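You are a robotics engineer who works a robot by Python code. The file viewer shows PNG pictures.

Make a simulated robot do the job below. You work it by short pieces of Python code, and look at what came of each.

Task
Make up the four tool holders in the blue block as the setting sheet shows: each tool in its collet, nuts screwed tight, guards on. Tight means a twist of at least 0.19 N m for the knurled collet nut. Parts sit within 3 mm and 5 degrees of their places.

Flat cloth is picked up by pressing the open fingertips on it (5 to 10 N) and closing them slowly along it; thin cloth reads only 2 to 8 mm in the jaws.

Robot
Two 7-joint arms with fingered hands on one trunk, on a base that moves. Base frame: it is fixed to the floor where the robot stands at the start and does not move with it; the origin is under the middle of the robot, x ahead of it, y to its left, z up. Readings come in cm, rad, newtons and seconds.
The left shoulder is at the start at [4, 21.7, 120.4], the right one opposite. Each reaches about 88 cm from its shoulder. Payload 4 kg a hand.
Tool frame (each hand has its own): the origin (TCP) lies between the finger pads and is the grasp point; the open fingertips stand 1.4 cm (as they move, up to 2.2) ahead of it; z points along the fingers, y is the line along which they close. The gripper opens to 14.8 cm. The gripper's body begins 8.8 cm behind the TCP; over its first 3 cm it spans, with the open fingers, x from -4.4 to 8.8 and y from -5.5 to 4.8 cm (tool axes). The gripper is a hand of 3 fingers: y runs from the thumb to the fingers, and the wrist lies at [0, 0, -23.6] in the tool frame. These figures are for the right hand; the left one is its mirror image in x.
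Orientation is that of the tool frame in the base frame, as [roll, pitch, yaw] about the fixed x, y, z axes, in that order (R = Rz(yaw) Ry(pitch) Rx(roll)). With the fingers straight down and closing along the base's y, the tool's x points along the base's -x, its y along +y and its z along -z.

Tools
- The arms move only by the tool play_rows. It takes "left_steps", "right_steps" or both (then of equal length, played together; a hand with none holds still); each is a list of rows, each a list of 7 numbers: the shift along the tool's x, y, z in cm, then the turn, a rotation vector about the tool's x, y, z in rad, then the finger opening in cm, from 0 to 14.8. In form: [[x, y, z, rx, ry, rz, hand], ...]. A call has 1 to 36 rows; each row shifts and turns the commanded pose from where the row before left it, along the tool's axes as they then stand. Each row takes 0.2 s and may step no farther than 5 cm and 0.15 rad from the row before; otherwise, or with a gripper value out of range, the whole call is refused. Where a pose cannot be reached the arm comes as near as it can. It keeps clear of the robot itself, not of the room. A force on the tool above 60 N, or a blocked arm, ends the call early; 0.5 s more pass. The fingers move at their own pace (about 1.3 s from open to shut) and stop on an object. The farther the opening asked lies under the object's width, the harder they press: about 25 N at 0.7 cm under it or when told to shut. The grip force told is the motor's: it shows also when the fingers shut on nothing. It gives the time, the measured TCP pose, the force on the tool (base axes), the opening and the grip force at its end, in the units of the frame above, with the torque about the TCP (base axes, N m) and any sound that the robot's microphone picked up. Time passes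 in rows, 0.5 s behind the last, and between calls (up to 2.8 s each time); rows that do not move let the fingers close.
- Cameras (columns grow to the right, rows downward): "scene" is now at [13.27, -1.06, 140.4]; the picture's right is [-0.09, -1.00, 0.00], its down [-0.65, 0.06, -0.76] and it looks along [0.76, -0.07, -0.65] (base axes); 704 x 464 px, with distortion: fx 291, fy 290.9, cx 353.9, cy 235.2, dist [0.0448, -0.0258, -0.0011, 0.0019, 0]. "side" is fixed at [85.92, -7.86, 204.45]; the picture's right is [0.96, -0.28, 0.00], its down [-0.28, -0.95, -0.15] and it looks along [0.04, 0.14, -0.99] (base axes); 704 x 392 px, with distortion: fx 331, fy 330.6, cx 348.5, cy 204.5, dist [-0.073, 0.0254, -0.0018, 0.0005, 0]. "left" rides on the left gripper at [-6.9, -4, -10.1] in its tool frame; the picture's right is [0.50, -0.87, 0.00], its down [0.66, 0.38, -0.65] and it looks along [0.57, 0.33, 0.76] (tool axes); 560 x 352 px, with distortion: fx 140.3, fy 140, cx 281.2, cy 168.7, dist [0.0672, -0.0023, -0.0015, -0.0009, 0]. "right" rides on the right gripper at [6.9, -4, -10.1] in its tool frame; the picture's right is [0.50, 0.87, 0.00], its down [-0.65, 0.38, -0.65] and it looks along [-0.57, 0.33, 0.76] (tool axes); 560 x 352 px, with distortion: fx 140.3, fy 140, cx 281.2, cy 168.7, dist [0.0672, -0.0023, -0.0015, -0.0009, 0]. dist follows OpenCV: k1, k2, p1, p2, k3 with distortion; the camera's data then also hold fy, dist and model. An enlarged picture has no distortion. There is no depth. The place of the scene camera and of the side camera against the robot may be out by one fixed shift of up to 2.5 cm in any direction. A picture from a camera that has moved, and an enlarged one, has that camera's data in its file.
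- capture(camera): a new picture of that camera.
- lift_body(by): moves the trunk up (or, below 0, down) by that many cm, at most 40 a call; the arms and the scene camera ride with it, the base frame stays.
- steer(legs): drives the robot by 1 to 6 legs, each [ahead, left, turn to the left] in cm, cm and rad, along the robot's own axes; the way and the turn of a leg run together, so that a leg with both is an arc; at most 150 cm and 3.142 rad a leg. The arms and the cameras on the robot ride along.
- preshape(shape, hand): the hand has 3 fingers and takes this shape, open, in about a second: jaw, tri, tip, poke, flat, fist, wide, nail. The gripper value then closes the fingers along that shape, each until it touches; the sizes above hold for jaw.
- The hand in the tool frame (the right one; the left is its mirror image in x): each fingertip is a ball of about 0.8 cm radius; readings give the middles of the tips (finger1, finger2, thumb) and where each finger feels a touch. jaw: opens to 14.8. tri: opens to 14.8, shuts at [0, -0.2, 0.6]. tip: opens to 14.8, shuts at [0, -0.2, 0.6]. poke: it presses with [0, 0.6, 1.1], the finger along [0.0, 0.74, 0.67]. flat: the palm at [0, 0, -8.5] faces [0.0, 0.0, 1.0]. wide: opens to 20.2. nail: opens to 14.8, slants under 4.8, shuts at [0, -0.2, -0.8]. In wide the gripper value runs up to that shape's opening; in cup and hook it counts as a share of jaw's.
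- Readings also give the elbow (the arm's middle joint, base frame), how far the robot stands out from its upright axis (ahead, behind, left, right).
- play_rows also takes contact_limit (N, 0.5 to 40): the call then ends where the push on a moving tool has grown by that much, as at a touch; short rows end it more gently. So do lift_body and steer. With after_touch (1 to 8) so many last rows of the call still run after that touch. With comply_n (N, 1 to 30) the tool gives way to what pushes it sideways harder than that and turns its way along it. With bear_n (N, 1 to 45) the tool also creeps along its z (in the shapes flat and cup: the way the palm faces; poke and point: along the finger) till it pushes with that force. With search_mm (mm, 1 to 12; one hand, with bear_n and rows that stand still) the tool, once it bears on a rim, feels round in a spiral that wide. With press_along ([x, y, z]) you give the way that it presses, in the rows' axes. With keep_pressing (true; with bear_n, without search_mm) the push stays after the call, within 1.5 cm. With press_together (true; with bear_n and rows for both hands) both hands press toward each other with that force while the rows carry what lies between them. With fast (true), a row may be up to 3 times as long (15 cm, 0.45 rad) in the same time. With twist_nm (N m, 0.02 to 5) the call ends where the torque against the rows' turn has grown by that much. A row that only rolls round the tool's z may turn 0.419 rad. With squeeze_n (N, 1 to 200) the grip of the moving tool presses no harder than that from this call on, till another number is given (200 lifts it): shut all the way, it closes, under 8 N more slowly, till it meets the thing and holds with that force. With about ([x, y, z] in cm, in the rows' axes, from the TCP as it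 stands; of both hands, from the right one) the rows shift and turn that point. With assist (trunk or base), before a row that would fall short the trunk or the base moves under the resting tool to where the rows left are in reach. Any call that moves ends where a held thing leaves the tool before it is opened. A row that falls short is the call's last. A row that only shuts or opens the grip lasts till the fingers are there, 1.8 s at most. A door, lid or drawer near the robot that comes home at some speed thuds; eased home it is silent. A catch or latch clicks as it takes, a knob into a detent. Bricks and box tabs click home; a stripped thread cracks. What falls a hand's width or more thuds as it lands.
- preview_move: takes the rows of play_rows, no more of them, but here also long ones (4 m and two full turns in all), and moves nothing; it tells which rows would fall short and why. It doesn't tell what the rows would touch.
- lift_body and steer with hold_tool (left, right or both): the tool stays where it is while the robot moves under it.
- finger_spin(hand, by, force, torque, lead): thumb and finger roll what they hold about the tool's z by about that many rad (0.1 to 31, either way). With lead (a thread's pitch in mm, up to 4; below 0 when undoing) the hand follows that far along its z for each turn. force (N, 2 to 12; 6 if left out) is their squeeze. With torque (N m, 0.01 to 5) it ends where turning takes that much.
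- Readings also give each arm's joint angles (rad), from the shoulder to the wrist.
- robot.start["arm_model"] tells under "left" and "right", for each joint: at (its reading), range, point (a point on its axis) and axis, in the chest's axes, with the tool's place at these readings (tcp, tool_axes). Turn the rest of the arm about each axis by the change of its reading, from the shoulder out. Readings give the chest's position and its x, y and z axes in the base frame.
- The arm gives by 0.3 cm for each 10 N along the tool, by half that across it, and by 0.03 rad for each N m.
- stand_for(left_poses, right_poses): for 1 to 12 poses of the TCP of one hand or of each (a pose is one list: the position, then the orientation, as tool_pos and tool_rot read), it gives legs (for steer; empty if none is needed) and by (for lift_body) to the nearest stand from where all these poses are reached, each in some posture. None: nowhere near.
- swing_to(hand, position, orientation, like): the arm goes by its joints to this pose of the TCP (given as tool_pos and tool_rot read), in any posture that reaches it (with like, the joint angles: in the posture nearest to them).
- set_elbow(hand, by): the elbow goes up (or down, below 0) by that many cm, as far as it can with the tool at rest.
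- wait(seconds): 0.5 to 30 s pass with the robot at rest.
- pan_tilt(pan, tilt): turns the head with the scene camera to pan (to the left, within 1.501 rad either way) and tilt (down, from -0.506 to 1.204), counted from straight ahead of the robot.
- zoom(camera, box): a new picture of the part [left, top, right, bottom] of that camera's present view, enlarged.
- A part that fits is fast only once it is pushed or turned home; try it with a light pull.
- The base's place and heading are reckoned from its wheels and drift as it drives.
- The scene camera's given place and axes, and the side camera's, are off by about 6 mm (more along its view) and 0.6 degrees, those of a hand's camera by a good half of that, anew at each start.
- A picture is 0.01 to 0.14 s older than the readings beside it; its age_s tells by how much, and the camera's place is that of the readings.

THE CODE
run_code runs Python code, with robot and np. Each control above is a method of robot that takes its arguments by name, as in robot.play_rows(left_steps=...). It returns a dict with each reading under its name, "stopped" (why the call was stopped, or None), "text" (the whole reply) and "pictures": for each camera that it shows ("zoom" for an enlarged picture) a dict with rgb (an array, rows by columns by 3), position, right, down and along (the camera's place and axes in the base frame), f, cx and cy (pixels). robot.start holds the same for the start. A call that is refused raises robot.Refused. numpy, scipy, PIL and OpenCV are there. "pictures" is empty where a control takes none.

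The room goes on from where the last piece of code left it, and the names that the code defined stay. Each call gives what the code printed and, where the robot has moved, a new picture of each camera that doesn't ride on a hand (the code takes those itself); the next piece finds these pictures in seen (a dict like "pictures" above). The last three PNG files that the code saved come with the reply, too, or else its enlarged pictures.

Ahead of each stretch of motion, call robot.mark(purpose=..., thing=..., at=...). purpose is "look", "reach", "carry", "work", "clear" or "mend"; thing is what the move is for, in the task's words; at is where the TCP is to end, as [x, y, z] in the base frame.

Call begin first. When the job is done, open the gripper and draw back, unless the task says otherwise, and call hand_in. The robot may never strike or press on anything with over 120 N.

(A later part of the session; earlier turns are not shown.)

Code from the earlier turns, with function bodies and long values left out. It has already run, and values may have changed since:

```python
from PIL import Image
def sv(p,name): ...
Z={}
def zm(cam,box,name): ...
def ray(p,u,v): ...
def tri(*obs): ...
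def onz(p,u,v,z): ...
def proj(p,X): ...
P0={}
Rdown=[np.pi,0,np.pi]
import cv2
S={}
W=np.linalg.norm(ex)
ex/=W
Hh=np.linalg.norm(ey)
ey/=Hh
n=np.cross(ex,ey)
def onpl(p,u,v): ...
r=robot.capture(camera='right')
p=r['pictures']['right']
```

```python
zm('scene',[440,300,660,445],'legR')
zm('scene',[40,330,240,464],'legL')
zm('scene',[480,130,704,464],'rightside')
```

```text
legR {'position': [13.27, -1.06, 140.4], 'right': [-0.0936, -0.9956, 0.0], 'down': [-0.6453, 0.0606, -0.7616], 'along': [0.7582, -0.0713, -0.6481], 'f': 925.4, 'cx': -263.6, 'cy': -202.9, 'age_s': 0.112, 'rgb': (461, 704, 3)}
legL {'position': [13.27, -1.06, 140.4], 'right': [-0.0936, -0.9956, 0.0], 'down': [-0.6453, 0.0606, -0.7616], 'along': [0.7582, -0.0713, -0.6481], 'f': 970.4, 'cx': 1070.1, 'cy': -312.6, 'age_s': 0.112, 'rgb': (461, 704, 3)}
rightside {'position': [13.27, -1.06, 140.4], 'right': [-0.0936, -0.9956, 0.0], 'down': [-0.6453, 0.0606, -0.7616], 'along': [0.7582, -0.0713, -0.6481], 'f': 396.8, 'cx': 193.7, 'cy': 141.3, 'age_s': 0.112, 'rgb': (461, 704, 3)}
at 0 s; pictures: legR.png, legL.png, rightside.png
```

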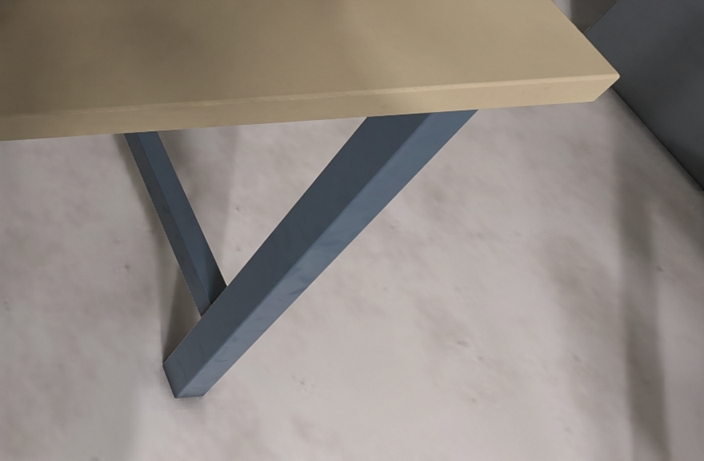

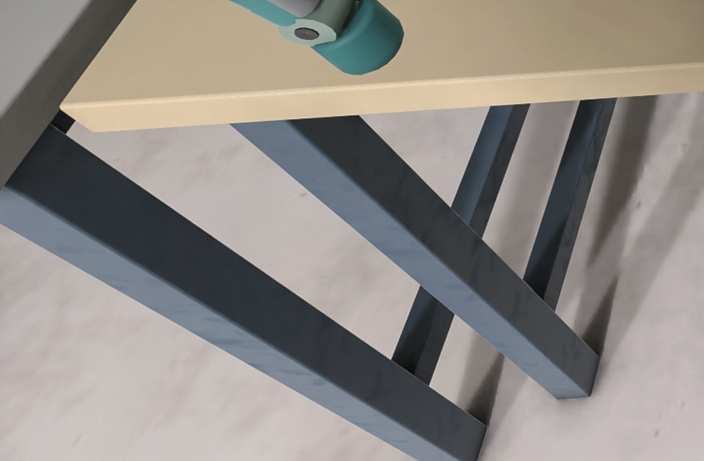

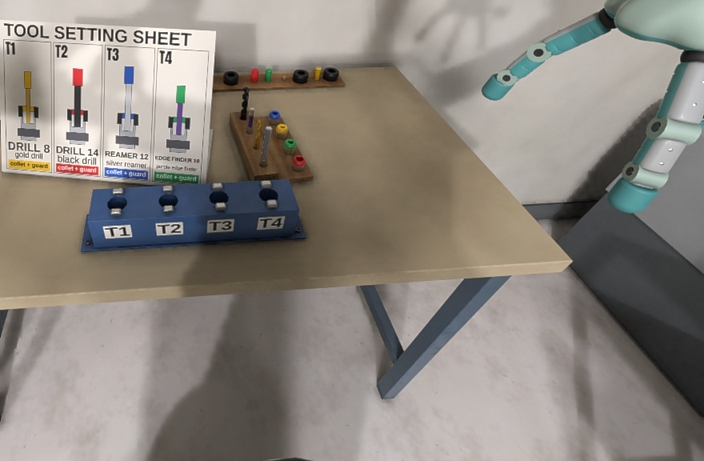

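```python
for nm,p,u,v,z in [('R foot nl','legR',176,398,0),('R foot nr','legR',203,396,0),('R foot fl','legR',163,364,0),('L foot nr','legL',589,396,0),('L foot nl','legL',558,400,0),('L foot fr','legL',600,357,0),('tab cornerR','legR',620,76,81),('tab cornerL','legL',60,106,81),('cab','rightside',704,418,0),('cab','rightside',570,265,0),('wallfoot','rightside',560,222,0),('farcorner','rightside',394,67,81)]:
    print(nm,np.round(onz(p,u,v,z),1))
from scipy.spatial.transform import Rotation as Ro
from scipy.optimize import least_squares
AM=robot.start['arm_model']
def fk(hand,q):
    m=AM[hand];R=np.eye(3);t=np.zeros(3);pts=[];axs=[]
    for i in range(7):
        a=np.array(m['axis'][i]);a=a/np.linalg.norm(a);p=np.array(m['point'][i])
        pts.append(R@p+t);axs.append(R@a)
        Ri=Ro.from_rotvec(a*(q[i]-m['at'][i])).as_matrix()
        t=R@(p-Ri@p)+t;R=R@Ri
    return R@np.array(m['tcp'])+t,R@np.array(m['tool_axes']).T,np.array(pts),np.array(axs)
for h in ['left','right']:
    for e in [0.035,0.3,0.5,0.7,1,2,2.3,2.513]:
        q=np.array(AM[h]['at']);q[3]=e
        x,R,pts,ax=fk(h,q);print(h,e,round(np.linalg.norm(pts[5]-pts[1]),1),end='; ')
    print()
x,R,pts,ax=fk('right',np.zeros(7));print(np.round(x,1),np.round(R,2),np.round(pts,1),np.round(ax,2),sep='\n')
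```

```text
R foot nl [ 49.5 -63.1   0. ]
R foot nr [ 49.4 -66.8   0. ]
R foot fl [ 53.5 -63.2   0. ]
L foot nr [52.1 53.3  0. ]
L foot nl [52.1 56.9  0. ]
L foot fr [56.1 53.1  0. ]
tab cornerR [ 45.4 -69.   81. ]
tab cornerL [48.4 59.2 81. ]
cab [  35.6 -157.     0. ]
cab [  87.5 -159.1    0. ]
wallfoot [ 107.8 -172.1    0. ]
farcorner [111.  -69.8  81. ]
left 0.035 64.4; left 0.3 64.5; left 0.5 63.8; left 0.7 62.5; left 1 59.5; left 2 40.5; left 2.3 32.7; left 2.513 26.9; 
right 0.035 64.4; right 0.3 64.5; right 0.5 63.8; right 0.7 62.5; right 1 59.5; right 2 40.5; right 2.3 32.7; right 2.513 26.9; 
[  3.9 -21.7 -87.8]
[[ 0.  1.  0.]
 [ 1. -0. -0.]
 [-0.  0. -1.]]
[[  3.6 -14.6   0.1]
 [  3.6 -21.6   0.1]
 [  3.6 -21.6 -10.9]
 [  6.7 -21.6 -36.4]
 [  3.8 -21.6 -45.3]
 [  3.8 -21.6 -64.2]
 [  3.8 -21.6 -69.7]]
[[ 0.   -1.    0.  ]
 [-1.   -0.   -0.  ]
 [ 0.   -0.   -1.  ]
 [ 0.   -1.    0.  ]
 [ 0.   -0.   -1.  ]
 [ 0.   -0.87 -0.5 ]
 [ 0.   -0.   -1.  ]]
at 0 s; pictures: none, as the robot has not moved
```

```python
zm('right',[275,138,370,205],'r0_blk')
zm('right',[195,155,295,230],'r0_tools')
zm('left',[70,0,260,120],'l0_corner')
RL=Ro.from_euler('xyz',robot.start['left_tool_rot']).as_matrix()
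for t in robot.start['left_fingertips']:
    X=np.array(robot.start['left_tool_pos'])+RL@np.array(t);print(X,proj('lh',X))
```

```text
r0_blk {'position': [32.35, -42.77, 126.62], 'right': [-0.4998, 0.8661, 0.0017], 'down': [0.6553, 0.377, 0.6545], 'along': [0.5662, 0.3283, -0.756], 'f': 733.9, 'cx': 69.1, 'cy': 160.1, 'age_s': 0.12, 'rgb': (350, 560, 3)}
r0_tools {'position': [32.35, -42.77, 126.62], 'right': [-0.4998, 0.8661, 0.0017], 'down': [0.6553, 0.377, 0.6545], 'along': [0.5662, 0.3283, -0.756], 'f': 659.2, 'cx': 444.9, 'cy': 64.2, 'age_s': 0.12, 'rgb': (350, 560, 3)}
l0_corner {'position': [41.64, 24.75, 118.61], 'right': [-0.4991, -0.8665, 0.0003], 'down': [-0.655, 0.3776, 0.6545], 'along': [-0.5673, 0.3265, -0.7561], 'f': 436.3, 'cx': 602.5, 'cy': 484.1, 'age_s': 0.117, 'rgb': (350, 560, 3)}
[ 42.02640068  32.88457315 107.9881497 ] [537.8914358  133.40833023]
[ 27.75642581  32.886116   108.01669561] [342.3080071  187.68118255]
[ 34.84368633  20.69029851 108.0253052 ] [473.04112119 321.73843848]
at 0 s; pictures: r0_blk.png, r0_tools.png, l0_corner.png
```

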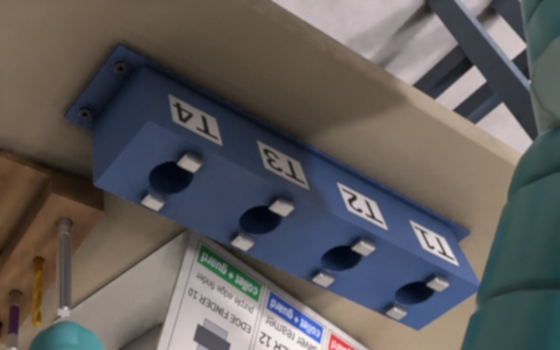

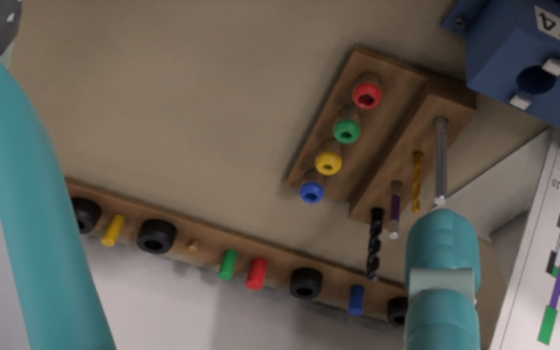

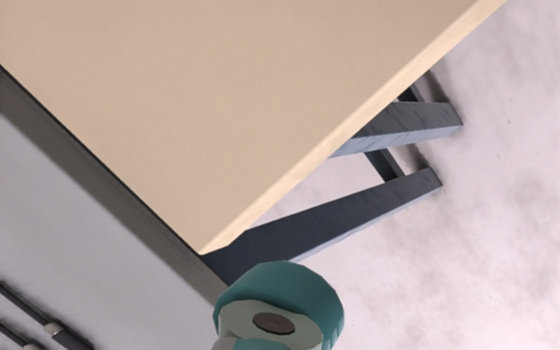

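```python
zm('scene',[85,295,175,365],'c_ltip')
zm('scene',[555,150,704,300],'c_rtip')
RR=Ro.from_euler('xyz',robot.start['right_tool_rot']).as_matrix()
for t in robot.start['right_fingertips']:
    X=np.array(robot.start['right_tool_pos'])+RR@np.array(t);print(X,proj('c_rtip',X))
for t in robot.start['left_fingertips']:
    X=np.array(robot.start['left_tool_pos'])+RL@np.array(t);print(X,proj('c_ltip',X))
for k in ['T1','T2','T3','T4','k1n','k1f','k4n','k4f','blk_nr','blk_fr']: print(k,proj('r0_blk',P0[k]))
for k in ['cred','cgreen','cyel','cblue','nutB','nutC','gred','gyel']: print(k,proj('r0_tools',P0[k]))
```

```text
c_ltip {'position': [13.27, -1.06, 140.4], 'right': [-0.0936, -0.9956, 0.0], 'down': [-0.6453, 0.0606, -0.7616], 'along': [0.7582, -0.0713, -0.6481], 'f': 1939.7, 'cx': 1826.4, 'cy': -394.6, 'age_s': 0.112, 'rgb': (461, 704, 3)}
c_rtip {'position': [13.27, -1.06, 140.4], 'right': [-0.0936, -0.9956, 0.0], 'down': [-0.6453, 0.0606, -0.7616], 'along': [0.7582, -0.0713, -0.6481], 'f': 906.8, 'cx': -462.0, 'cy': 260.1, 'age_s': 0.112, 'rgb': (461, 704, 3)}
[ 32.07065517 -34.70614814 116.00887332] [424.59901113 383.15932354]
[ 46.28050554 -34.80457559 115.95629677] [177.21796393 160.98355929]
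[ 39.22333619 -47.0403872  115.99470074] [551.80934114 237.95174567]
[ 42.02640068  32.88457315 107.9881497 ] [74.10306585 -1.49217306]
[ 27.75642581  32.886116   108.01669561] [-480.9993882   745.69793648]
[ 34.84368633  20.69029851 108.0253052 ] [543.29606829 258.66920264]
T1 [433.44540066 298.39093977]
T2 [356.56682747 261.70524116]
T3 [272.83016122 221.75683755]
T4 [179.85315024 177.09933923]
k1n [458.17574334 290.04681493]
k1f [413.67029853 320.58345876]
k4n [200.31310164 162.75356156]
k4f [162.33717418 205.19476651]
blk_nr [157.53759748 116.29013734]
blk_fr [ 99.74463729 184.40650954]
cred [367.57803195 101.02665626]
cgreen [346.47565219 138.65523668]
cyel [327.51479992 171.90659313]
cblue [310.34612068 202.45715011]
nutB [304.02331082 300.02165001]
nutC [147.69228054 252.20265003]
gred [252.46973242 294.31574864]
gyel [100.15249195 249.34813711]
at 0 s; pictures: c_ltip.png, c_rtip.png
```

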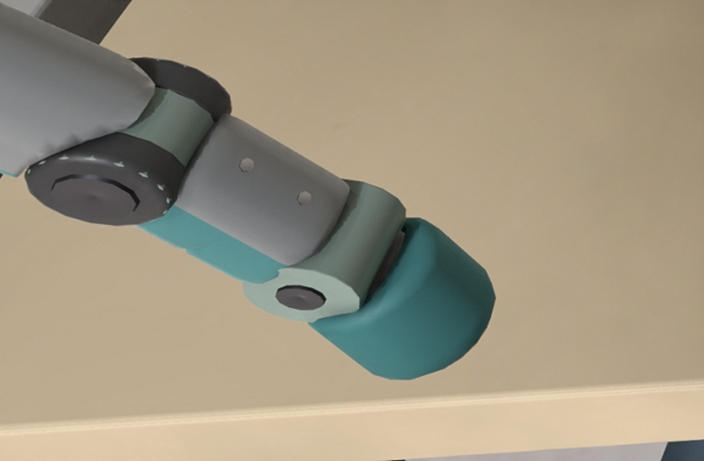

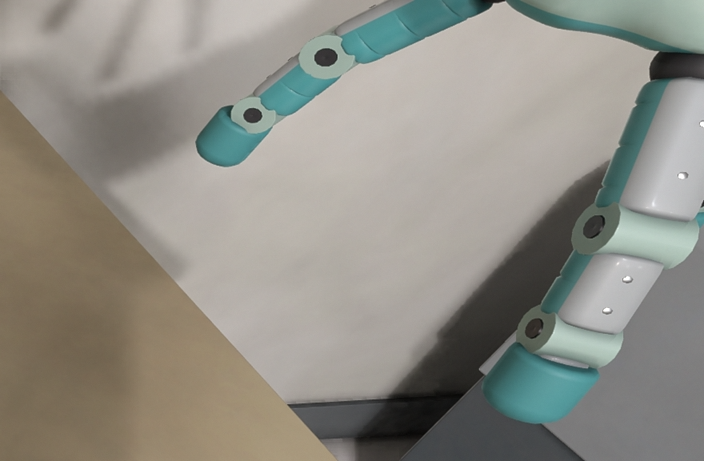

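```python
CAMOF={}   # picture name -> (camera, stand)
for k in Z:
    CAMOF[k]=('side' if abs(Z[k]['position'][2]-204.45)<.1 else 'scene' if abs(Z[k]['position'][2]-140.4)<.1 else 'right' if k.startswith('r0') else 'left',0)
OBS=[]  # (point, picture, u, v, sigma_px)
for k,o in pts.items():
    if k=='plate_fr': continue
    for p,u,v in o: OBS.append((k,p,u,v,1.5))
for k,o in {'sh_tl':(('s_sheet',366,33),('c_sheet',103,47)),'sh_tr':(('s_sheet',385,350),('c_sheet',599,72)),'sh_bl':(('s_sheet',285,95),('c_sheet',113,392))}.items():
    for p,u,v in o: OBS.append((k,p,u,v,1.5))
for k,u,v in [('T1',413,292),('T2',340,258),('T3',260,219),('T4',170,177),('k1n',440,284),('k1f',396,314),('k4n',190,163),('k4f',152,203),('blk_nr',146,118),('blk_fr',94,182),('plate_nr',121,42)]: OBS.append((k,'r0_blk',u,v,2))
for k,u,v in [('cred',367,98),('cgreen',346,134),('cyel',328,166),('cblue',312,196),('nutB',305,290),('nutC',155,245),('gred',254,287),('gyel',108,244),('ggreen',226,278),('edge_top',394,236),('black_top',372,277),('ream_hole',441,121)]: OBS.append((k,'r0_tools',u,v,2))
OBS+= [('tabL','l0_corner',200,254,2),('tabL','legL',60,106,2),('tabL','s_hold',-999,-999,2)][:2]
OBS+= [('ltip1','lh',517,134,4),('lthumb','lh',450,334,4),('lthumb','c_ltip',432,320,12),('rtip2','c_rtip',219,144,6),('rtip1','c_rtip',535,388,10)]
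OBS+= [('footL','legL',589,396,2),('footL','l0_corner',463,124,3)]
FIX={'ltip1':([42.03,32.88,107.99],.15),'lthumb':([34.84,20.69,108.03],.15),'rtip2':([46.28,-34.8,115.96],.15),'rtip1':([32.07,-34.71,116.01],.15)}
LEVEL=[['T1','T2','T3','T4','blk_nl','blk_nr','blk_fr'],['cred','cgreen','cyel','cblue'],['nutB','nutC','nutD'],['H_nl','H_nr','H_fl','H_fr'],['gred','ggreen','gyel'],['ream_hole','gold_hole','edge_hole','black_hole'],['rack_nr','rack_nl','rack_fr']]
CAMS=['scene','side','left','right']
def campose(name,C):
    p=Z[name];cam,st=CAMOF[name]
    Rc=np.array([p['right'],p['down'],p['along']],float).T
    U,_,Vt=np.linalg.svd(Rc);Rc=U@Vt
    e=C[cam];o=np.array(p['position'],float)+Rc@e[:3];Rc=Rc@Ro.from_rotvec(e[3:]).as_matrix()
    if cam in('scene','side'): o=o+C['shift']
    return o,Rc
def projC(name,X,C):
    o,Rc=campose(name,C);p=Z[name];d=(np.array(X,float)-o)@Rc
    return np.stack([p['cx']+p['f']*d[...,0]/d[...,2],p['cy']+p['f']*d[...,1]/d[...,2]],-1)
def ba0():
    names=sorted({o[0] for o in OBS})
    def un(x):
        C={c:x[6*i:6*i+6] for i,c in enumerate(CAMS)};C['shift']=x[24:27]
        return C,{n:x[27+3*i:30+3*i] for i,n in enumerate(names)}
    def res(x):
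        C,P=un(x);r=[]
        cp={n:campose(n,C) for n in {o[1] for o in OBS}}
        for n,p,u,v,s in OBS:
            o,Rc=cp[p];d=(P[n]-o)@Rc;q=Z[p]
            r+=[(q['cx']+q['f']*d[0]/d[2]-u)/s,(q['cy']+q['f']*d[1]/d[2]-v)/s]
        for n,(X,s) in FIX.items(): r+=list((P[n]-X)/s)
        r.append(P['footL'][2]/.3)
        for g in LEVEL:
            m=np.mean([P[n][2] for n in g]);r+=[(P[n][2]-m)/.05 for n in g]
        for c in CAMS:
            k=1 if c in('scene','side') else .55
            r+=list(C[c][:3]/(np.array([.4,.4,.7])*k))+list(C[c][3:]/(.008*k))
        r+=list(C['shift']/1.5)
        return np.array(r)
    x0=np.concatenate([np.zeros(27)]+[P0[n] if n in P0 else FIX[n][0] if n in FIX else tri(*[(p,u,v) for m,p,u,v,s in OBS if m==n])[0] for n in names])
    s=least_squares(res,x0);C,P=un(s.x);r=res(s.x)
    for i,o in enumerate(OBS):
        if np.abs(r[2*i:2*i+2]).max()>2: print('outlier',o,np.round(r[2*i:2*i+2],1))
    print('cost',s.cost,len(r)-len(x0))
    return C,P
C,P=ba0()
for k in C: print(k,np.round(C[k],4))
for k in P: print(k,np.round(P[k],2))
```

```text
Traceback (most recent call last):
  File "code16", line 6, in <module>
    for k,o in pts.items():
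               ^^^^^^^^^
AttributeError: 'numpy.ndarray' object has no attribute 'items'. Did you mean: 'item'?
at 0 s; pictures: none, as the robot has not moved
```

```python
PT0={
'T1':(('s_blk1',281,161),('c_blk1',228,181)),
'T2':(('s_blk1',316,310),('c_blk1',495,167)),
'T3':(('s_blk2',322,97),('c_blk2',182,180)),
'T4':(('s_blk2',356,249),('c_blk2',430,167)),
'k1n':(('s_blk1',240,171),('c_blk1',221,220)),
'k1f':(('s_blk1',319,151),('c_blk1',232,112)),
'k4n':(('s_blk2',315,262),('c_blk2',446,203)),
'k4f':(('s_blk2',393,240),('c_blk2',417,104)),
'blk_nl':(('s_blk1',206,101),('c_blk1',76,276)),
'blk_nr':(('s_blk2',312,347),('c_blk2',584,239)),
'blk_fr':(('s_blk2',434,316),('c_blk2',530,88)),
'plate_nr':(('s_blk2',341,363),('c_blk2',616,378)),
'cred':(('s_tools',247,315),('c_tools',466,342)),
'cgreen':(('s_tools',336,283),('c_tools',428,269)),
'cyel':(('s_tools',425,249),('c_tools',394,204)),
'cblue':(('s_tools',514,215),('c_tools',362,144)),
'ream_top':(('s_tools',185,208),('c_tools',336,208)),
'ream_hole':(('s_tools',202,183),('c_tools',311,368)),
'gold_top':(('s_tools',284,166),('c_tools',295,177)),
'gold_hole':(('s_tools',290,150),('c_tools',280,294)),
'edge_top':(('s_tools',378,129),('c_tools',263,125)),
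'edge_hole':(('s_tools',380,116),('c_tools',251,227)),
'black_top':(('s_tools',470,97),('c_tools',238,35)),
'black_hole':(('s_tools',467,84),('c_tools',225,165)),
'nutB':(('s_nuts1',383,277),('c_nuts1',254,242)),
'gred':(('s_nuts1',412,369),('c_nuts1',457,204)),
'ggreen':(('s_nuts2',305,37),('c_nuts1',573,204)),
'peg':(('s_nuts2',319,100),('c_nuts2',109,259)),
'nutC':(('s_nuts2',337,172),('c_nuts2',252,226)),
'gyel':(('s_nuts2',367,247),('c_nuts2',399,187)),
'nutD':(('s_nuts2',383,304),('c_nuts2',510,208)),
'strip_nr':(('s_nuts2',337,355),('c_nuts2',626,323)),
'H_nl':(('s_hold',279,110),('c_hold',130,214)),
'H_nr':(('s_hold',303,220),('c_hold',355,210)),
'H_fl':(('s_hold',409,83),('c_hold',251,82)),
'H_fr':(('s_hold',433,192),('c_hold',460,80)),
'rack_nr':(('s_hold',271,323),('c_hold',491,397)),
'rack_nl':(('s_hold',224,103),('c_hold',27,404)),
'rack_fr':(('s_hold',506,273),('c_hold',657,146)),
'sh_tl':(('s_sheet',366,33),('c_sheet',103,47)),'sh_tr':(('s_sheet',385,350),('c_sheet',599,72)),'sh_bl':(('s_sheet',285,95),('c_sheet',113,392))}
OBS=[]
for k,o in PT0.items():
    for p,u,v in o: OBS.append((k,p,u,v,1.5))
for k,u,v in [('T1',413,292),('T2',340,258),('T3',260,219),('T4',170,177),('k1n',440,284),('k1f',396,314),('k4n',190,163),('k4f',152,203),('blk_nr',146,118),('blk_fr',94,182),('plate_nr',121,42)]: OBS.append((k,'r0_blk',u,v,2))
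for k,u,v in [('cred',367,98),('cgreen',346,134),('cyel',328,166),('cblue',312,196),('nutB',305,290),('nutC',155,245),('gred',254,287),('gyel',108,244),('ggreen',226,278),('edge_top',394,236),('black_top',372,277),('ream_hole',441,121)]: OBS.append((k,'r0_tools',u,v,2))
OBS+= [('tabL','l0_corner',200,254,2),('tabL','legL',60,106,2)]
OBS+= [('ltip1','lh',517,134,4),('lthumb','lh',450,334,4),('lthumb','c_ltip',432,320,12),('rtip2','c_rtip',219,144,6),('rtip1','c_rtip',535,388,10)]
OBS+= [('footL','legL',589,396,2),('footL','l0_corner',463,124,3)]
FIX={'ltip1':([42.03,32.88,107.99],.15),'lthumb':([34.84,20.69,108.03],.15),'rtip2':([46.28,-34.8,115.96],.15),'rtip1':([32.07,-34.71,116.01],.15)}
LEVEL=[['T1','T2','T3','T4','blk_nl','blk_nr','blk_fr'],['cred','cgreen','cyel','cblue'],['nutB','nutC','nutD'],['H_nl','H_nr','H_fl','H_fr'],['gred','ggreen','gyel'],['ream_hole','gold_hole','edge_hole','black_hole'],['rack_nr','rack_nl','rack_fr']]
CAMS=['scene','side','left','right']
def campose(name,C):
    p=Z[name];cam,st=CAMOF[name]
    Rc=np.array([p['right'],p['down'],p['along']],float).T
    U,_,Vt=np.linalg.svd(Rc);Rc=U@Vt
    e=C[cam];o=np.array(p['position'],float)+Rc@e[:3];Rc=Rc@Ro.from_rotvec(e[3:]).as_matrix()
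    if cam in('scene','side'): o=o+C['shift']
    return o,Rc
def projC(name,X,C):
    o,Rc=campose(name,C);p=Z[name];d=(np.array(X,float)-o)@Rc
    return np.stack([p['cx']+p['f']*d[...,0]/d[...,2],p['cy']+p['f']*d[...,1]/d[...,2]],-1)
def ba0():
    names=sorted({o[0] for o in OBS})
    def un(x):
        C={c:x[6*i:6*i+6] for i,c in enumerate(CAMS)};C['shift']=x[24:27]
        return C,{n:x[27+3*i:30+3*i] for i,n in enumerate(names)}
    def res(x):
        C,P=un(x);r=[]
        cp={n:campose(n,C) for n in {o[1] for o in OBS}}
        for n,p,u,v,s in OBS:
            o,Rc=cp[p];d=(P[n]-o)@Rc;q=Z[p]
            r+=[(q['cx']+q['f']*d[0]/d[2]-u)/s,(q['cy']+q['f']*d[1]/d[2]-v)/s]
        for n,(X,s) in FIX.items(): r+=list((P[n]-X)/s)
        r.append(P['footL'][2]/.3)
        for g in LEVEL:
            m=np.mean([P[n][2] for n in g]);r+=[(P[n][2]-m)/.05 for n in g]
        for c in CAMS:
            k=1 if c in('scene','side') else .55
            r+=list(C[c][:3]/(np.array([.4,.4,.7])*k))+list(C[c][3:]/(.008*k))
        r+=list(C['shift']/1.5)
        return np.array(r)
    x0=np.concatenate([np.zeros(27)]+[P0[n] if n in P0 else FIX[n][0] if n in FIX else tri(*[(p,u,v) for m,p,u,v,s in OBS if m==n])[0] for n in names])
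    s=least_squares(res,x0);C,P=un(s.x);r=res(s.x)
    for i,o in enumerate(OBS):
        if np.abs(r[2*i:2*i+2]).max()>2: print('outlier',o,np.round(r[2*i:2*i+2],1))
    print('cost',s.cost,len(r)-len(x0))
    return C,P
C,P=ba0()
for k in C: print(k,np.round(C[k],4))
for k in P: print(k,np.round(P[k],2))
```

```text
cost 19.132909674796725 129
scene [-3.200e-02 -6.400e-03  9.541e-01 -6.000e-04  2.100e-03 -1.100e-03]
side [-0.1263  0.0439 -0.2584  0.006  -0.0036 -0.0012]
left [-0.039   0.0701  0.0273 -0.0016 -0.0006 -0.0014]
right [ 0.0661  0.1514 -0.1861  0.0005  0.0005  0.0032]
shift [ 1.4962 -0.1255 -1.6903]
H_fl [94.83 50.2  92.24]
H_fr [94.33 42.99 92.24]
H_nl [86.78 50.72 92.24]
H_nr [86.34 43.52 92.24]
T1 [60.24  7.28 87.25]
T2 [60.07 -1.27 87.24]
T3 [59.87 -9.79 87.24]
T4 [ 59.67 -18.32  87.24]
black_hole [ 87.   -19.56  83.06]
black_top [ 86.97 -19.49  91.2 ]
blk_fr [ 62.97 -22.83  87.25]
blk_nl [56.89 11.74 87.23]
blk_nr [ 56.08 -22.67  87.24]
cblue [ 87.48 -26.99  83.58]
cgreen [ 77.1  -27.68  83.58]
cred [ 71.91 -27.97  83.56]
cyel [ 82.28 -27.34  83.58]
edge_hole [ 81.83 -19.89  83.05]
edge_top [ 81.84 -19.87  89.38]
footL [53.64 51.89  0.  ]
ggreen [106.36 -30.13  83.84]
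gold_hole [ 76.55 -20.25  83.06]
gold_top [ 76.65 -20.22  90.13]
gred [106.59 -26.45  83.87]
gyel [106.1  -43.7   83.83]
k1f [62.55  7.17 88.  ]
k1n [58.01  7.29 88.01]
k4f [ 61.94 -18.34  87.97]
k4n [ 57.48 -18.26  87.91]
lthumb [ 34.79  20.56 107.91]
ltip1 [ 42.08  32.94 108.  ]
nutB [106.72 -20.09  82.77]
nutC [105.88 -39.03  82.76]
nutD [106.2  -47.63  82.77]
peg [106.39 -34.71  81.48]
plate_nr [ 55.5  -24.9   80.14]
rack_fr [97.58 38.88 87.14]
rack_nl [83.57 54.82 87.16]
rack_nr [82.6  39.85 87.14]
ream_hole [ 71.36 -20.58  83.06]
ream_top [ 71.45 -20.57  92.41]
rtip1 [ 32.   -34.78 116.06]
rtip2 [ 46.34 -34.74 115.95]
sh_bl [77.39 32.66 79.9 ]
sh_tl [ 92.16  29.38 106.24]
sh_tr [ 83.09 -11.83 106.46]
strip_nr [102.59 -50.61  80.54]
tabL [50.03 57.9  79.52]
at 0 s; pictures: none, as the robot has not moved
```

```python
zm('left',[290,10,560,230],'l0_col');CAMOF['l0_col']=('left',0)
zm('right',[310,0,560,190],'r0_col');CAMOF['r0_col']=('right',0)
zm('side',[40,225,255,375],'s_col');CAMOF['s_col']=('side',0)
```

```text
l0_col {'position': [41.64, 24.75, 118.61], 'right': [-0.4991, -0.8665, 0.0003], 'down': [-0.655, 0.3776, 0.6545], 'along': [-0.5673, 0.3265, -0.7561], 'f': 235.5, 'cx': 102.9, 'cy': 247.8, 'age_s': 0.117, 'rgb': (350, 560, 3)}
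r0_col {'position': [32.35, -42.77, 126.62], 'right': [-0.4998, 0.8661, 0.0017], 'down': [0.6553, 0.377, 0.6545], 'along': [0.5662, 0.3283, -0.756], 'f': 277.6, 'cx': 21.2, 'cy': 307.8, 'age_s': 0.12, 'rgb': (350, 560, 3)}
s_col {'position': [85.92, -7.86, 204.45], 'right': [0.9595, -0.2818, 0.0], 'down': [-0.2786, -0.9487, -0.1497], 'along': [0.0422, 0.1437, -0.9887], 'f': 804.1, 'cx': 862.9, 'cy': -50.4, 'age_s': 0.119, 'rgb': (390, 704, 3)}
at 0 s; pictures: l0_col.png, r0_col.png, s_col.png
```

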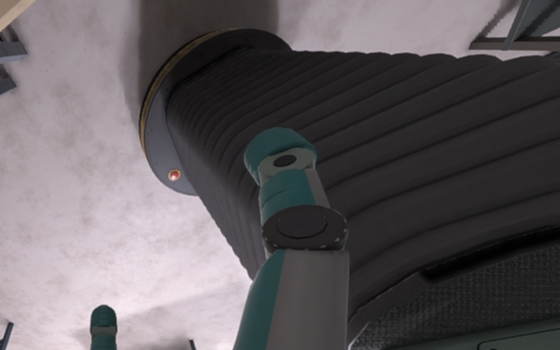

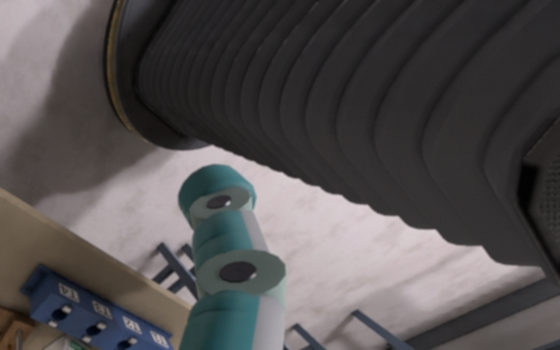

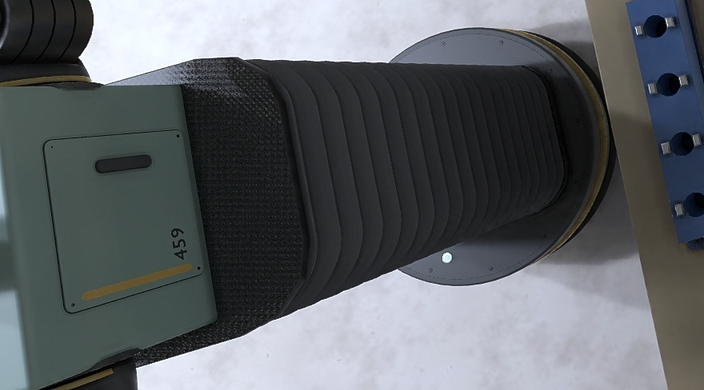

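```python
def rayC(name,u,v,C_=None):
    C_=C if C_ is None else C_
    o,Rc=campose(name,C_);p=Z[name];d=Rc@np.array([(u-p['cx'])/p['f'],(v-p['cy'])/p['f'],1]);return o,d/np.linalg.norm(d)
def onzC(name,u,v,z):
    o,d=rayC(name,u,v);return o+d*(z-o[2])/d[2]
def tang(name,u,v):
    o,d=rayC(name,u,v);t=d[:2]/np.linalg.norm(d[:2]);n=np.array([-t[1],t[0]]);h=n@(o[:2]-[.15,.05])
    if h<0:n=-n;h=-h
    s=-(o[:2]@t)/np.linalg.norm(d[:2])
    print(name,(u,v),'normal dir',round(np.degrees(np.arctan2(n[1],n[0])),1),'support',round(h,1),'z',round((o+d*s)[2],1))
for q in [(185,172),(215,222),(245,275),(300,52),(440,55),(550,57)]: tang('l0_col',*q)
for q in [(215,146),(330,193),(440,236),(500,263)]: tang('r0_col',*q)
for q in [(270,60),(390,63),(510,66),(300,305),(400,268),(540,210)]: tang('s_col',*q)
for z in [15,20,25,30,35]: print(z,[np.round(onzC('s_col',u,v,z)[:2],1).tolist() for u,v in [(545,85),(564,185),(470,28),(470,285),(388,62)]])
for z in [85,90,95,100,105]: print(z,[np.round(onzC('s_col',u,v,z)[:2],1).tolist() for u,v in [(292,130),(313,245),(255,62),(285,315)]])
print([np.round(onzC('legR',u,v,z),1) for u,v,z in [(176,398,0),(163,364,0),(620,76,79.5),(0,113,79.5)]])
print('wall',onzC('s_nuts1',385,0,79.5),onzC('s_nuts1',418,0,79.5),onzC('rightside',560,222,0))
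print(onzC('s_nuts1',326,85,82.77),onzC('s_nuts1',349,183,83.85))
```

```text
l0_col (185, 172) normal dir 100.2 support 17.0 z 37.4
l0_col (215, 222) normal dir 99.8 support 17.4 z 68.4
l0_col (245, 275) normal dir 99.1 support 17.9 z 86.6
l0_col (300, 52) normal dir -31.8 support 22.2 z 51.7
l0_col (440, 55) normal dir -31.4 support 22.5 z 79.9
l0_col (550, 57) normal dir -31.2 support 22.6 z 89.6
r0_col (215, 146) normal dir 13.0 support 21.7 z 51.3
r0_col (330, 193) normal dir 12.9 support 21.8 z 84.1
r0_col (440, 236) normal dir 13.0 support 21.7 z 98.4
r0_col (500, 263) normal dir 12.8 support 21.9 z 103.8
s_col (270, 60) normal dir 72.2 support 19.0 z 86.8
s_col (390, 63) normal dir 72.2 support 19.0 z 57.3
s_col (510, 66) normal dir 72.1 support 19.1 z 8.0
s_col (300, 305) normal dir -84.5 support 16.4 z 83.2
s_col (400, 268) normal dir -84.1 support 16.9 z 58.9
s_col (540, 210) normal dir -84.2 support 16.9 z -1.0
15 [[15.7, 10.8], [14.9, -12.2], [1.7, 28.5], [-10.1, -27.4], [-18.2, 26.2]]
20 [[17.6, 10.3], [16.8, -12.1], [4.0, 27.6], [-7.5, -26.9], [-15.4, 25.2]]
25 [[19.5, 9.8], [18.7, -12.0], [6.3, 26.6], [-4.9, -26.4], [-12.6, 24.3]]
30 [[21.4, 9.3], [20.6, -11.9], [8.5, 25.6], [-2.3, -25.9], [-9.8, 23.4]]
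35 [[23.3, 8.8], [22.6, -11.8], [10.8, 24.6], [0.3, -25.3], [-7.0, 22.5]]
85 [[5.9, 7.8], [6.0, -8.8], [2.4, 18.9], [0.6, -16.9]]
90 [[9.4, 7.1], [9.5, -8.7], [6.0, 17.7], [4.3, -16.5]]
95 [[12.8, 6.4], [12.9, -8.7], [9.6, 16.6], [8.0, -16.1]]
100 [[16.3, 5.7], [16.3, -8.7], [13.2, 15.4], [11.6, -15.8]]
105 [[19.7, 5.1], [19.8, -8.6], [16.8, 14.3], [15.3, -15.4]]
[array([ 51. , -62.6,   0. ]), array([ 55. , -62.7,   0. ]), array([ 47.1, -68.5,  79.5]), array([ 48.4, -22.9,  79.5])]
wall [113.51770286  -1.56100702  79.5       ] [115.83540684  -2.23811785  79.5       ] [ 108.41366459 -170.15378505    0.        ]
[106.95415469  -6.31238027  82.77      ] [106.24996895 -13.24587434  83.85      ]
at 0 s; pictures: none, as the robot has not moved
```

```python
P['nutA']=onzC('s_nuts1',326,85,82.77);P['gblue']=onzC('s_nuts1',349,183,83.85)
R0=np.diag([-1.,1,-1])
def Rz(a): return Ro.from_euler('z',a).as_matrix()
def Ryaw(psi): return Rz(psi)@R0
ST=dict(robot.start)
def upd(r):
    for k,v in r.items():
        if k not in('pictures',): ST[k]=v
    return r
def pose(h): return np.array(ST[h+'_tool_pos'],float),Ro.from_euler('xyz',ST[h+'_tool_rot']).as_matrix()
def yawof(R):
    M=R@R0;return np.arctan2(M[1,0]-M[0,1],M[0,0]+M[1,1])
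def ik(h,base,sz,p,R,q0,wq=0.02):
    Rb=Rz(base[2]);o=np.array([base[0],base[1],0])+Rb@[.22,0,0]+[0,0,sz]
    pl=Rb.T@(np.array(p)-o);Rl=Rb.T@R;rg=np.array(AM[h]['range'])
    def f(q):
        x,Rq,_,_=fk(h,q);return np.concatenate([x-pl,30*Ro.from_matrix(Rl.T@Rq).as_rotvec(),wq*(q-q0)])
    s=least_squares(f,np.clip(q0,rg[:,0]+1e-3,rg[:,1]-1e-3),bounds=(rg[:,0],rg[:,1]))
    x,Rq,pp,_=fk(h,s.x)
    return s.x,np.linalg.norm(s.fun[:6]),(Rb@pp.T).T+o
q=np.array(AM['left']['at']);A=(24.2,16.5,np.radians(-35))
for psi in [60,120]:
  q=np.array(AM['left']['at'])
  for nm,p in [('nr',[86.3,43.5,91.3]),('nr up',[86.3,43.5,101]),('via',[66,36,101]),('T1u',[60,7,101]),('T4u',[59.7,-18.3,101]),('T4',[59.7,-18.3,91.3]),('T1',[60,7,91.3]),('via',[66,36,101]),('fl',[94.8,50.2,91.3]),('flu',[94.8,50.2,101])]:
    q,e,pp=ik('left',A,120.4,p,Ryaw(np.radians(psi)),q);print(psi,nm,np.round(q,2),round(e,2),np.round(pp[3]))
```

```text
60 nr [ 1.32  1.54 -1.49  1.66 -2.1   1.68 -0.3 ] 0.0 [ 64.  60. 120.]
60 nr up [ 1.49  1.55 -1.36  1.67 -2.28  2.11 -0.51] 0.0 [ 64.  60. 121.]
60 via [ 1.46  1.7  -1.29  2.51 -2.1   2.05  0.23] 0.06 [ 59.  63. 121.]
60 T1u [ 1.48  0.6  -1.3   2.31 -2.28  2.24  0.99] 0.0 [ 76.  29. 118.]
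60 T4u [ 1.57 -0.02 -1.43  1.34 -2.33  2.11  0.72] 0.0 [ 68.   8. 121.]
60 T4 [ 1.39 -0.01 -1.48  1.34 -2.42  1.98  0.77] 0.0 [ 67.   9. 114.]
60 T1 [ 1.29  0.62 -1.45  2.3  -2.47  2.08  1.04] 0.0 [ 75.  30. 112.]
60 via [ 1.35  1.7  -1.19  2.51 -2.09  2.02  0.24] 0.06 [ 59.  63. 122.]
60 fl [ 1.23  1.39 -1.34  1.09 -2.12  1.76 -0.75] 0.0 [ 68.  56. 118.]
60 flu [ 1.53  1.4  -1.36  1.1  -2.39  2.13 -0.95] 0.0 [ 68.  56. 121.]
120 nr [ 1.31  1.54 -1.48  1.66 -2.1   1.68  0.75] 0.0 [ 64.  60. 120.]
120 nr up [ 1.48  1.55 -1.35  1.67 -2.28  2.11  0.54] 0.0 [ 64.  60. 121.]
120 via [ 1.45  1.7  -1.27  2.51 -2.1   2.04  1.27] 0.06 [ 59.  63. 122.]
120 T1u [ 1.47  0.6  -1.29  2.31 -2.28  2.24  2.04] 0.0 [ 76.  29. 118.]
120 T4u [ 1.56 -0.02 -1.43  1.34 -2.33  2.12  1.77] 0.0 [ 68.   8. 121.]
120 T4 [ 1.38 -0.01 -1.48  1.34 -2.42  1.98  1.82] 0.0 [ 67.   9. 114.]
120 T1 [ 1.29  0.62 -1.45  2.3  -2.48  2.08  2.08] 0.0 [ 75.  30. 112.]
120 via [ 1.34  1.7  -1.18  2.51 -2.09  2.02  1.29] 0.06 [ 59.  63. 122.]
120 fl [ 1.23  1.39 -1.33  1.1  -2.12  1.76  0.29] 0.0 [ 68.  56. 118.]
120 flu [ 1.52  1.4  -1.35  1.1  -2.39  2.13  0.1 ] 0.0 [ 68.  56. 121.]
at 0 s; pictures: none, as the robot has not moved
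```

```python
def big(name,k=2,marks=None,out=None,crop=None,gamma=1.0):
    im=np.asarray(Z[name]['rgb']).astype(np.float32)
    if gamma!=1: im=255*(im/255)**gamma
    im=im.astype(np.uint8);x0=y0=0
    if crop is not None: x0,y0,x1,y1=[int(c) for c in crop];im=im[y0:y1,x0:x1]
    im=cv2.resize(im,None,fx=k,fy=k,interpolation=cv2.INTER_CUBIC)
    for m in marks or []:
        uv,col=m
        for u,v in np.atleast_2d(uv):
            if np.isfinite(u) and abs(u)<1e4 and abs(v)<1e4: cv2.circle(im,(int(round((u-x0+.5)*k-.5)),int(round((v-y0+.5)*k-.5))),1,col,-1)
    Image.fromarray(im).save(out or name+'_b.png');return im
zm('scene',[130,196,185,232],'c_h1');CAMOF['c_h1']=('scene',0)
zm('scene',[143,182,198,218],'c_h2');CAMOF['c_h2']=('scene',0)
zm('side',[294,88,340,128],'s_h1');CAMOF['s_h1']=('side',0)
big('c_h1',2,gamma=.55,out='a.png');big('c_h2',2,gamma=.55,out='b.png');big('s_h1',2,gamma=.55,out='c.png',crop=(120,0,584,390))
```

```text
c_h1 {'position': [13.27, -1.06, 140.4], 'right': [-0.0936, -0.9956, 0.0], 'down': [-0.6453, 0.0606, -0.7616], 'along': [0.7582, -0.0713, -0.6481], 'f': 3754.6, 'cx': 2857.3, 'cy': 499.1, 'age_s': 0.112, 'rgb': (461, 704, 3)}
c_h2 {'position': [13.27, -1.06, 140.4], 'right': [-0.0936, -0.9956, 0.0], 'down': [-0.6453, 0.0606, -0.7616], 'along': [0.7582, -0.0713, -0.6481], 'f': 3754.6, 'cx': 2692.6, 'cy': 677.9, 'age_s': 0.112, 'rgb': (461, 704, 3)}
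s_h1 {'position': [85.92, -7.86, 204.45], 'right': [0.9595, -0.2818, 0.0], 'down': [-0.2786, -0.9487, -0.1497], 'along': [0.0422, 0.1437, -0.9887], 'f': 3160.6, 'cx': 655.3, 'cy': 1123.7, 'age_s': 0.119, 'rgb': (390, 704, 3)}
at 0 s; pictures: a.png, b.png, c.png
```

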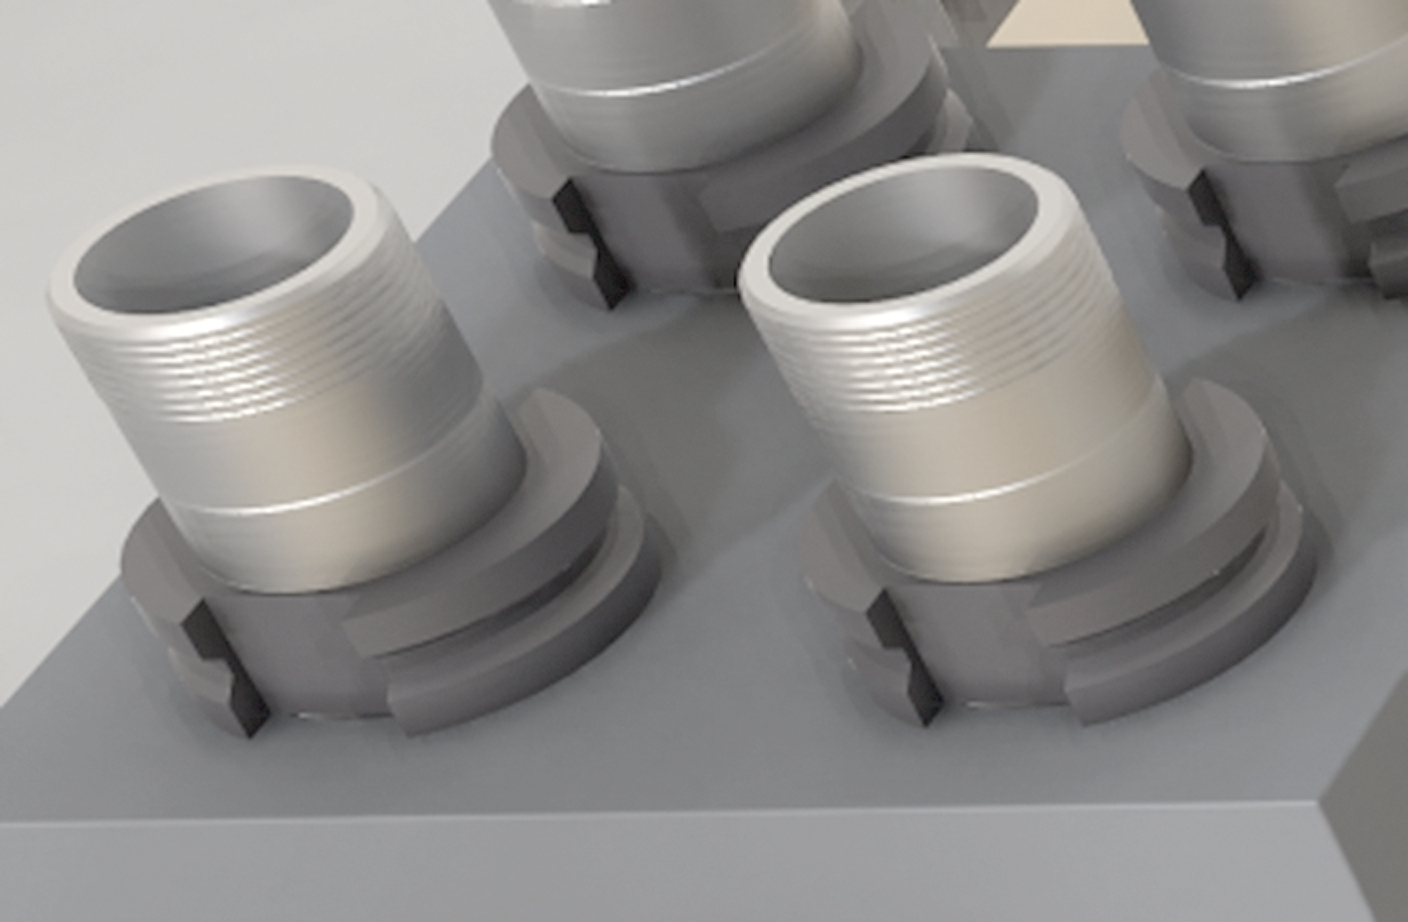

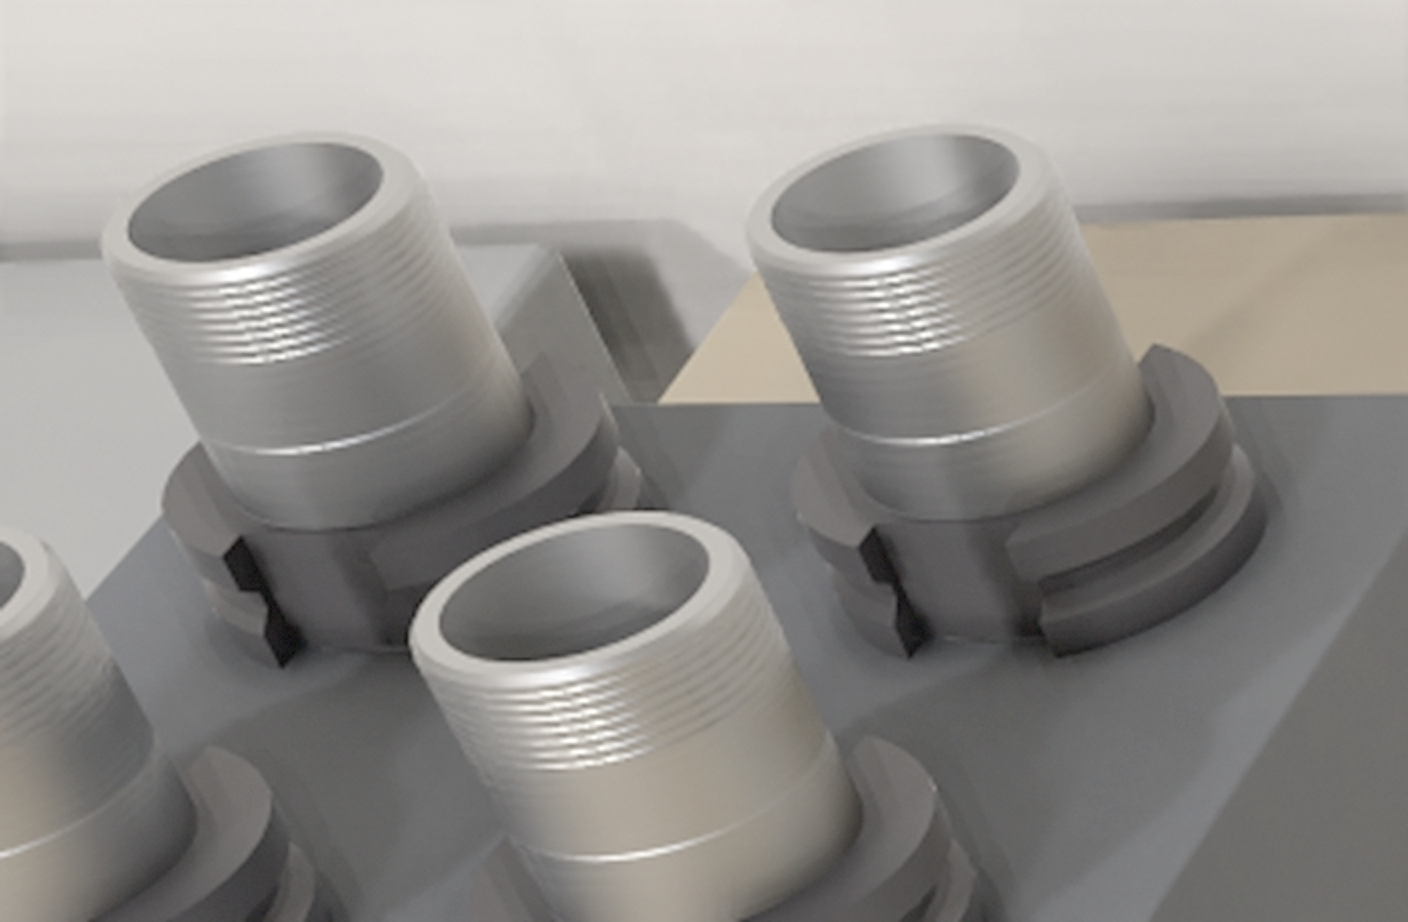

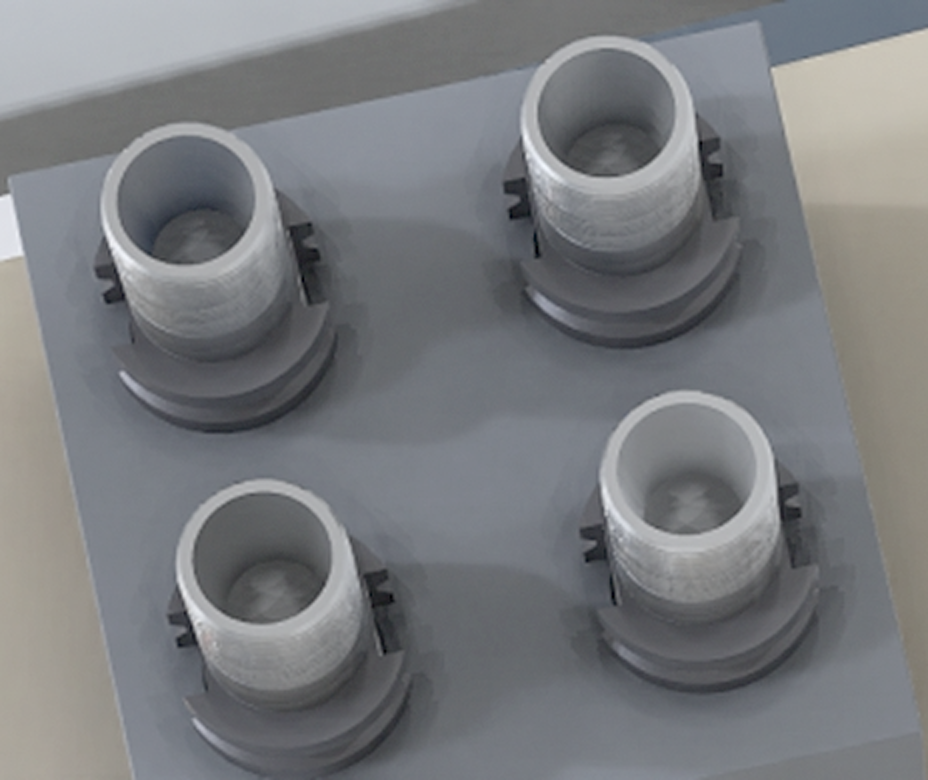

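```python
def show(r,h):
    upd(r);p,R=pose(h)
    print('t',r.get('clock'),'stop:',r.get('stopped'),'| pos',np.round(p,2),'yaw',round(np.degrees(yawof(R)),1),'tilt',np.round(np.degrees(R[:2,2]),2),'F',r.get(h+'_ft_force'),'T',r.get(h+'_torque'),'w',r.get(h+'_width'),'g',r.get(h+'_grasp_force'))
    print('   q',r.get(h+'_joint angles'),'elbow',r.get(h+'_elbow'),'tips',r.get(h+'_fingertips'),'chest',r.get('chest position'))
    known=('clock','left_','right_','trunk travel','robot x','stands out','chest','head pan')
    ex=[l for l in r['text'].split('\n') if not l.startswith(known) or ('touch' in l and l.startswith(h))]
    if ex: print('   >>',' | '.join(ex))
    return r
def leg_to(X,Y,TH):
    x,y,t=ST['robot x, y, heading'];d=Rz(-t)[:2,:2]@[X-x,Y-y];th=TH-t
    if abs(th)<1e-4: return [float(d[0]),float(d[1]),0.]
    V=np.array([[np.sin(th),-(1-np.cos(th))],[1-np.cos(th),np.sin(th)]])/th
    a=np.linalg.solve(V,d);return [float(a[0]),float(a[1]),float(th)]
leg=leg_to(24.4,16,np.radians(-22));print(leg)
robot.mark(purpose='reach',thing='tool holder (drive to a stand within reach of rack and block)',at=[67.6,29.7,108.6])
r=show(robot.steer(legs=[leg]),'left');print(r['text'])
```

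```text
[20.90001717643883, 20.399425151816054, -0.3849724354387525]
t 2.9 stop: None | pos [ 67.26  29.82 108.59] yaw -21.9 tilt [-0.12  0.01] F [0.3, -0.1, 0.5] T [0.04, 0.04, -0.04] w 14.8 g 0.1
   q [1.665, 1.091, -1.22, 2.274, -2.143, 2.379, -1.227] elbow [65.29, 56.19, 123.17] tips [[-7.12, 4.03, 0.6], [7.15, 4.04, 0.6], [0.07, -8.16, 0.57]] chest [24.54, 15.81, 120.38]
clock: 2.9
left_tool_pos: [67.26, 29.82, 108.59]
left_tool_rot: [-3.141, -0.002, 2.76]
left_ft_force: [0.3, -0.1, 0.5]
left_torque: [0.04, 0.04, -0.04]
left_width: 14.8
left_grasp_force: 0.1
left_shape: jaw
left_fingertips: [[-7.12, 4.03, 0.6], [7.15, 4.04, 0.6], [0.07, -8.16, 0.57]]
left_joint angles: [1.665, 1.091, -1.22, 2.274, -2.143, 2.379, -1.227]
left_elbow: [65.29, 56.19, 123.17]
right_tool_pos: [46.2, -34.66, 116.66]
right_tool_rot: [3.139, -0.001, 2.761]
right_ft_force: [0.0, -0.4, 0.6]
right_torque: [-0.01, -0.01, 0.04]
right_width: 14.81
right_grasp_force: 0.1
right_shape: jaw
right_fingertips: [[7.11, 4.15, 0.61], [-7.1, 4.06, 0.62], [-0.05, -8.18, 0.61]]
right_joint angles: [2.447, 1.145, -2.046, 1.871, -1.955, 2.248, 1.454]
right_elbow: [19.53, -39.68, 132.82]
trunk travel left (down, up): [-37.5, 13.1]
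robot x, y, heading: [24.35, 16.03, -0.383]
stands out: [47.4, 27.6, 59.6, 61.4]
chest position: [24.54, 15.81, 120.38]
chest axes: [[0.9286, -0.371, -0.0029], [0.371, 0.9286, 0.0006], [0.0025, -0.0016, 1.0]]
head pan, tilt: [-0.094, 0.702]
at 3 s; pictures: scene, side
```

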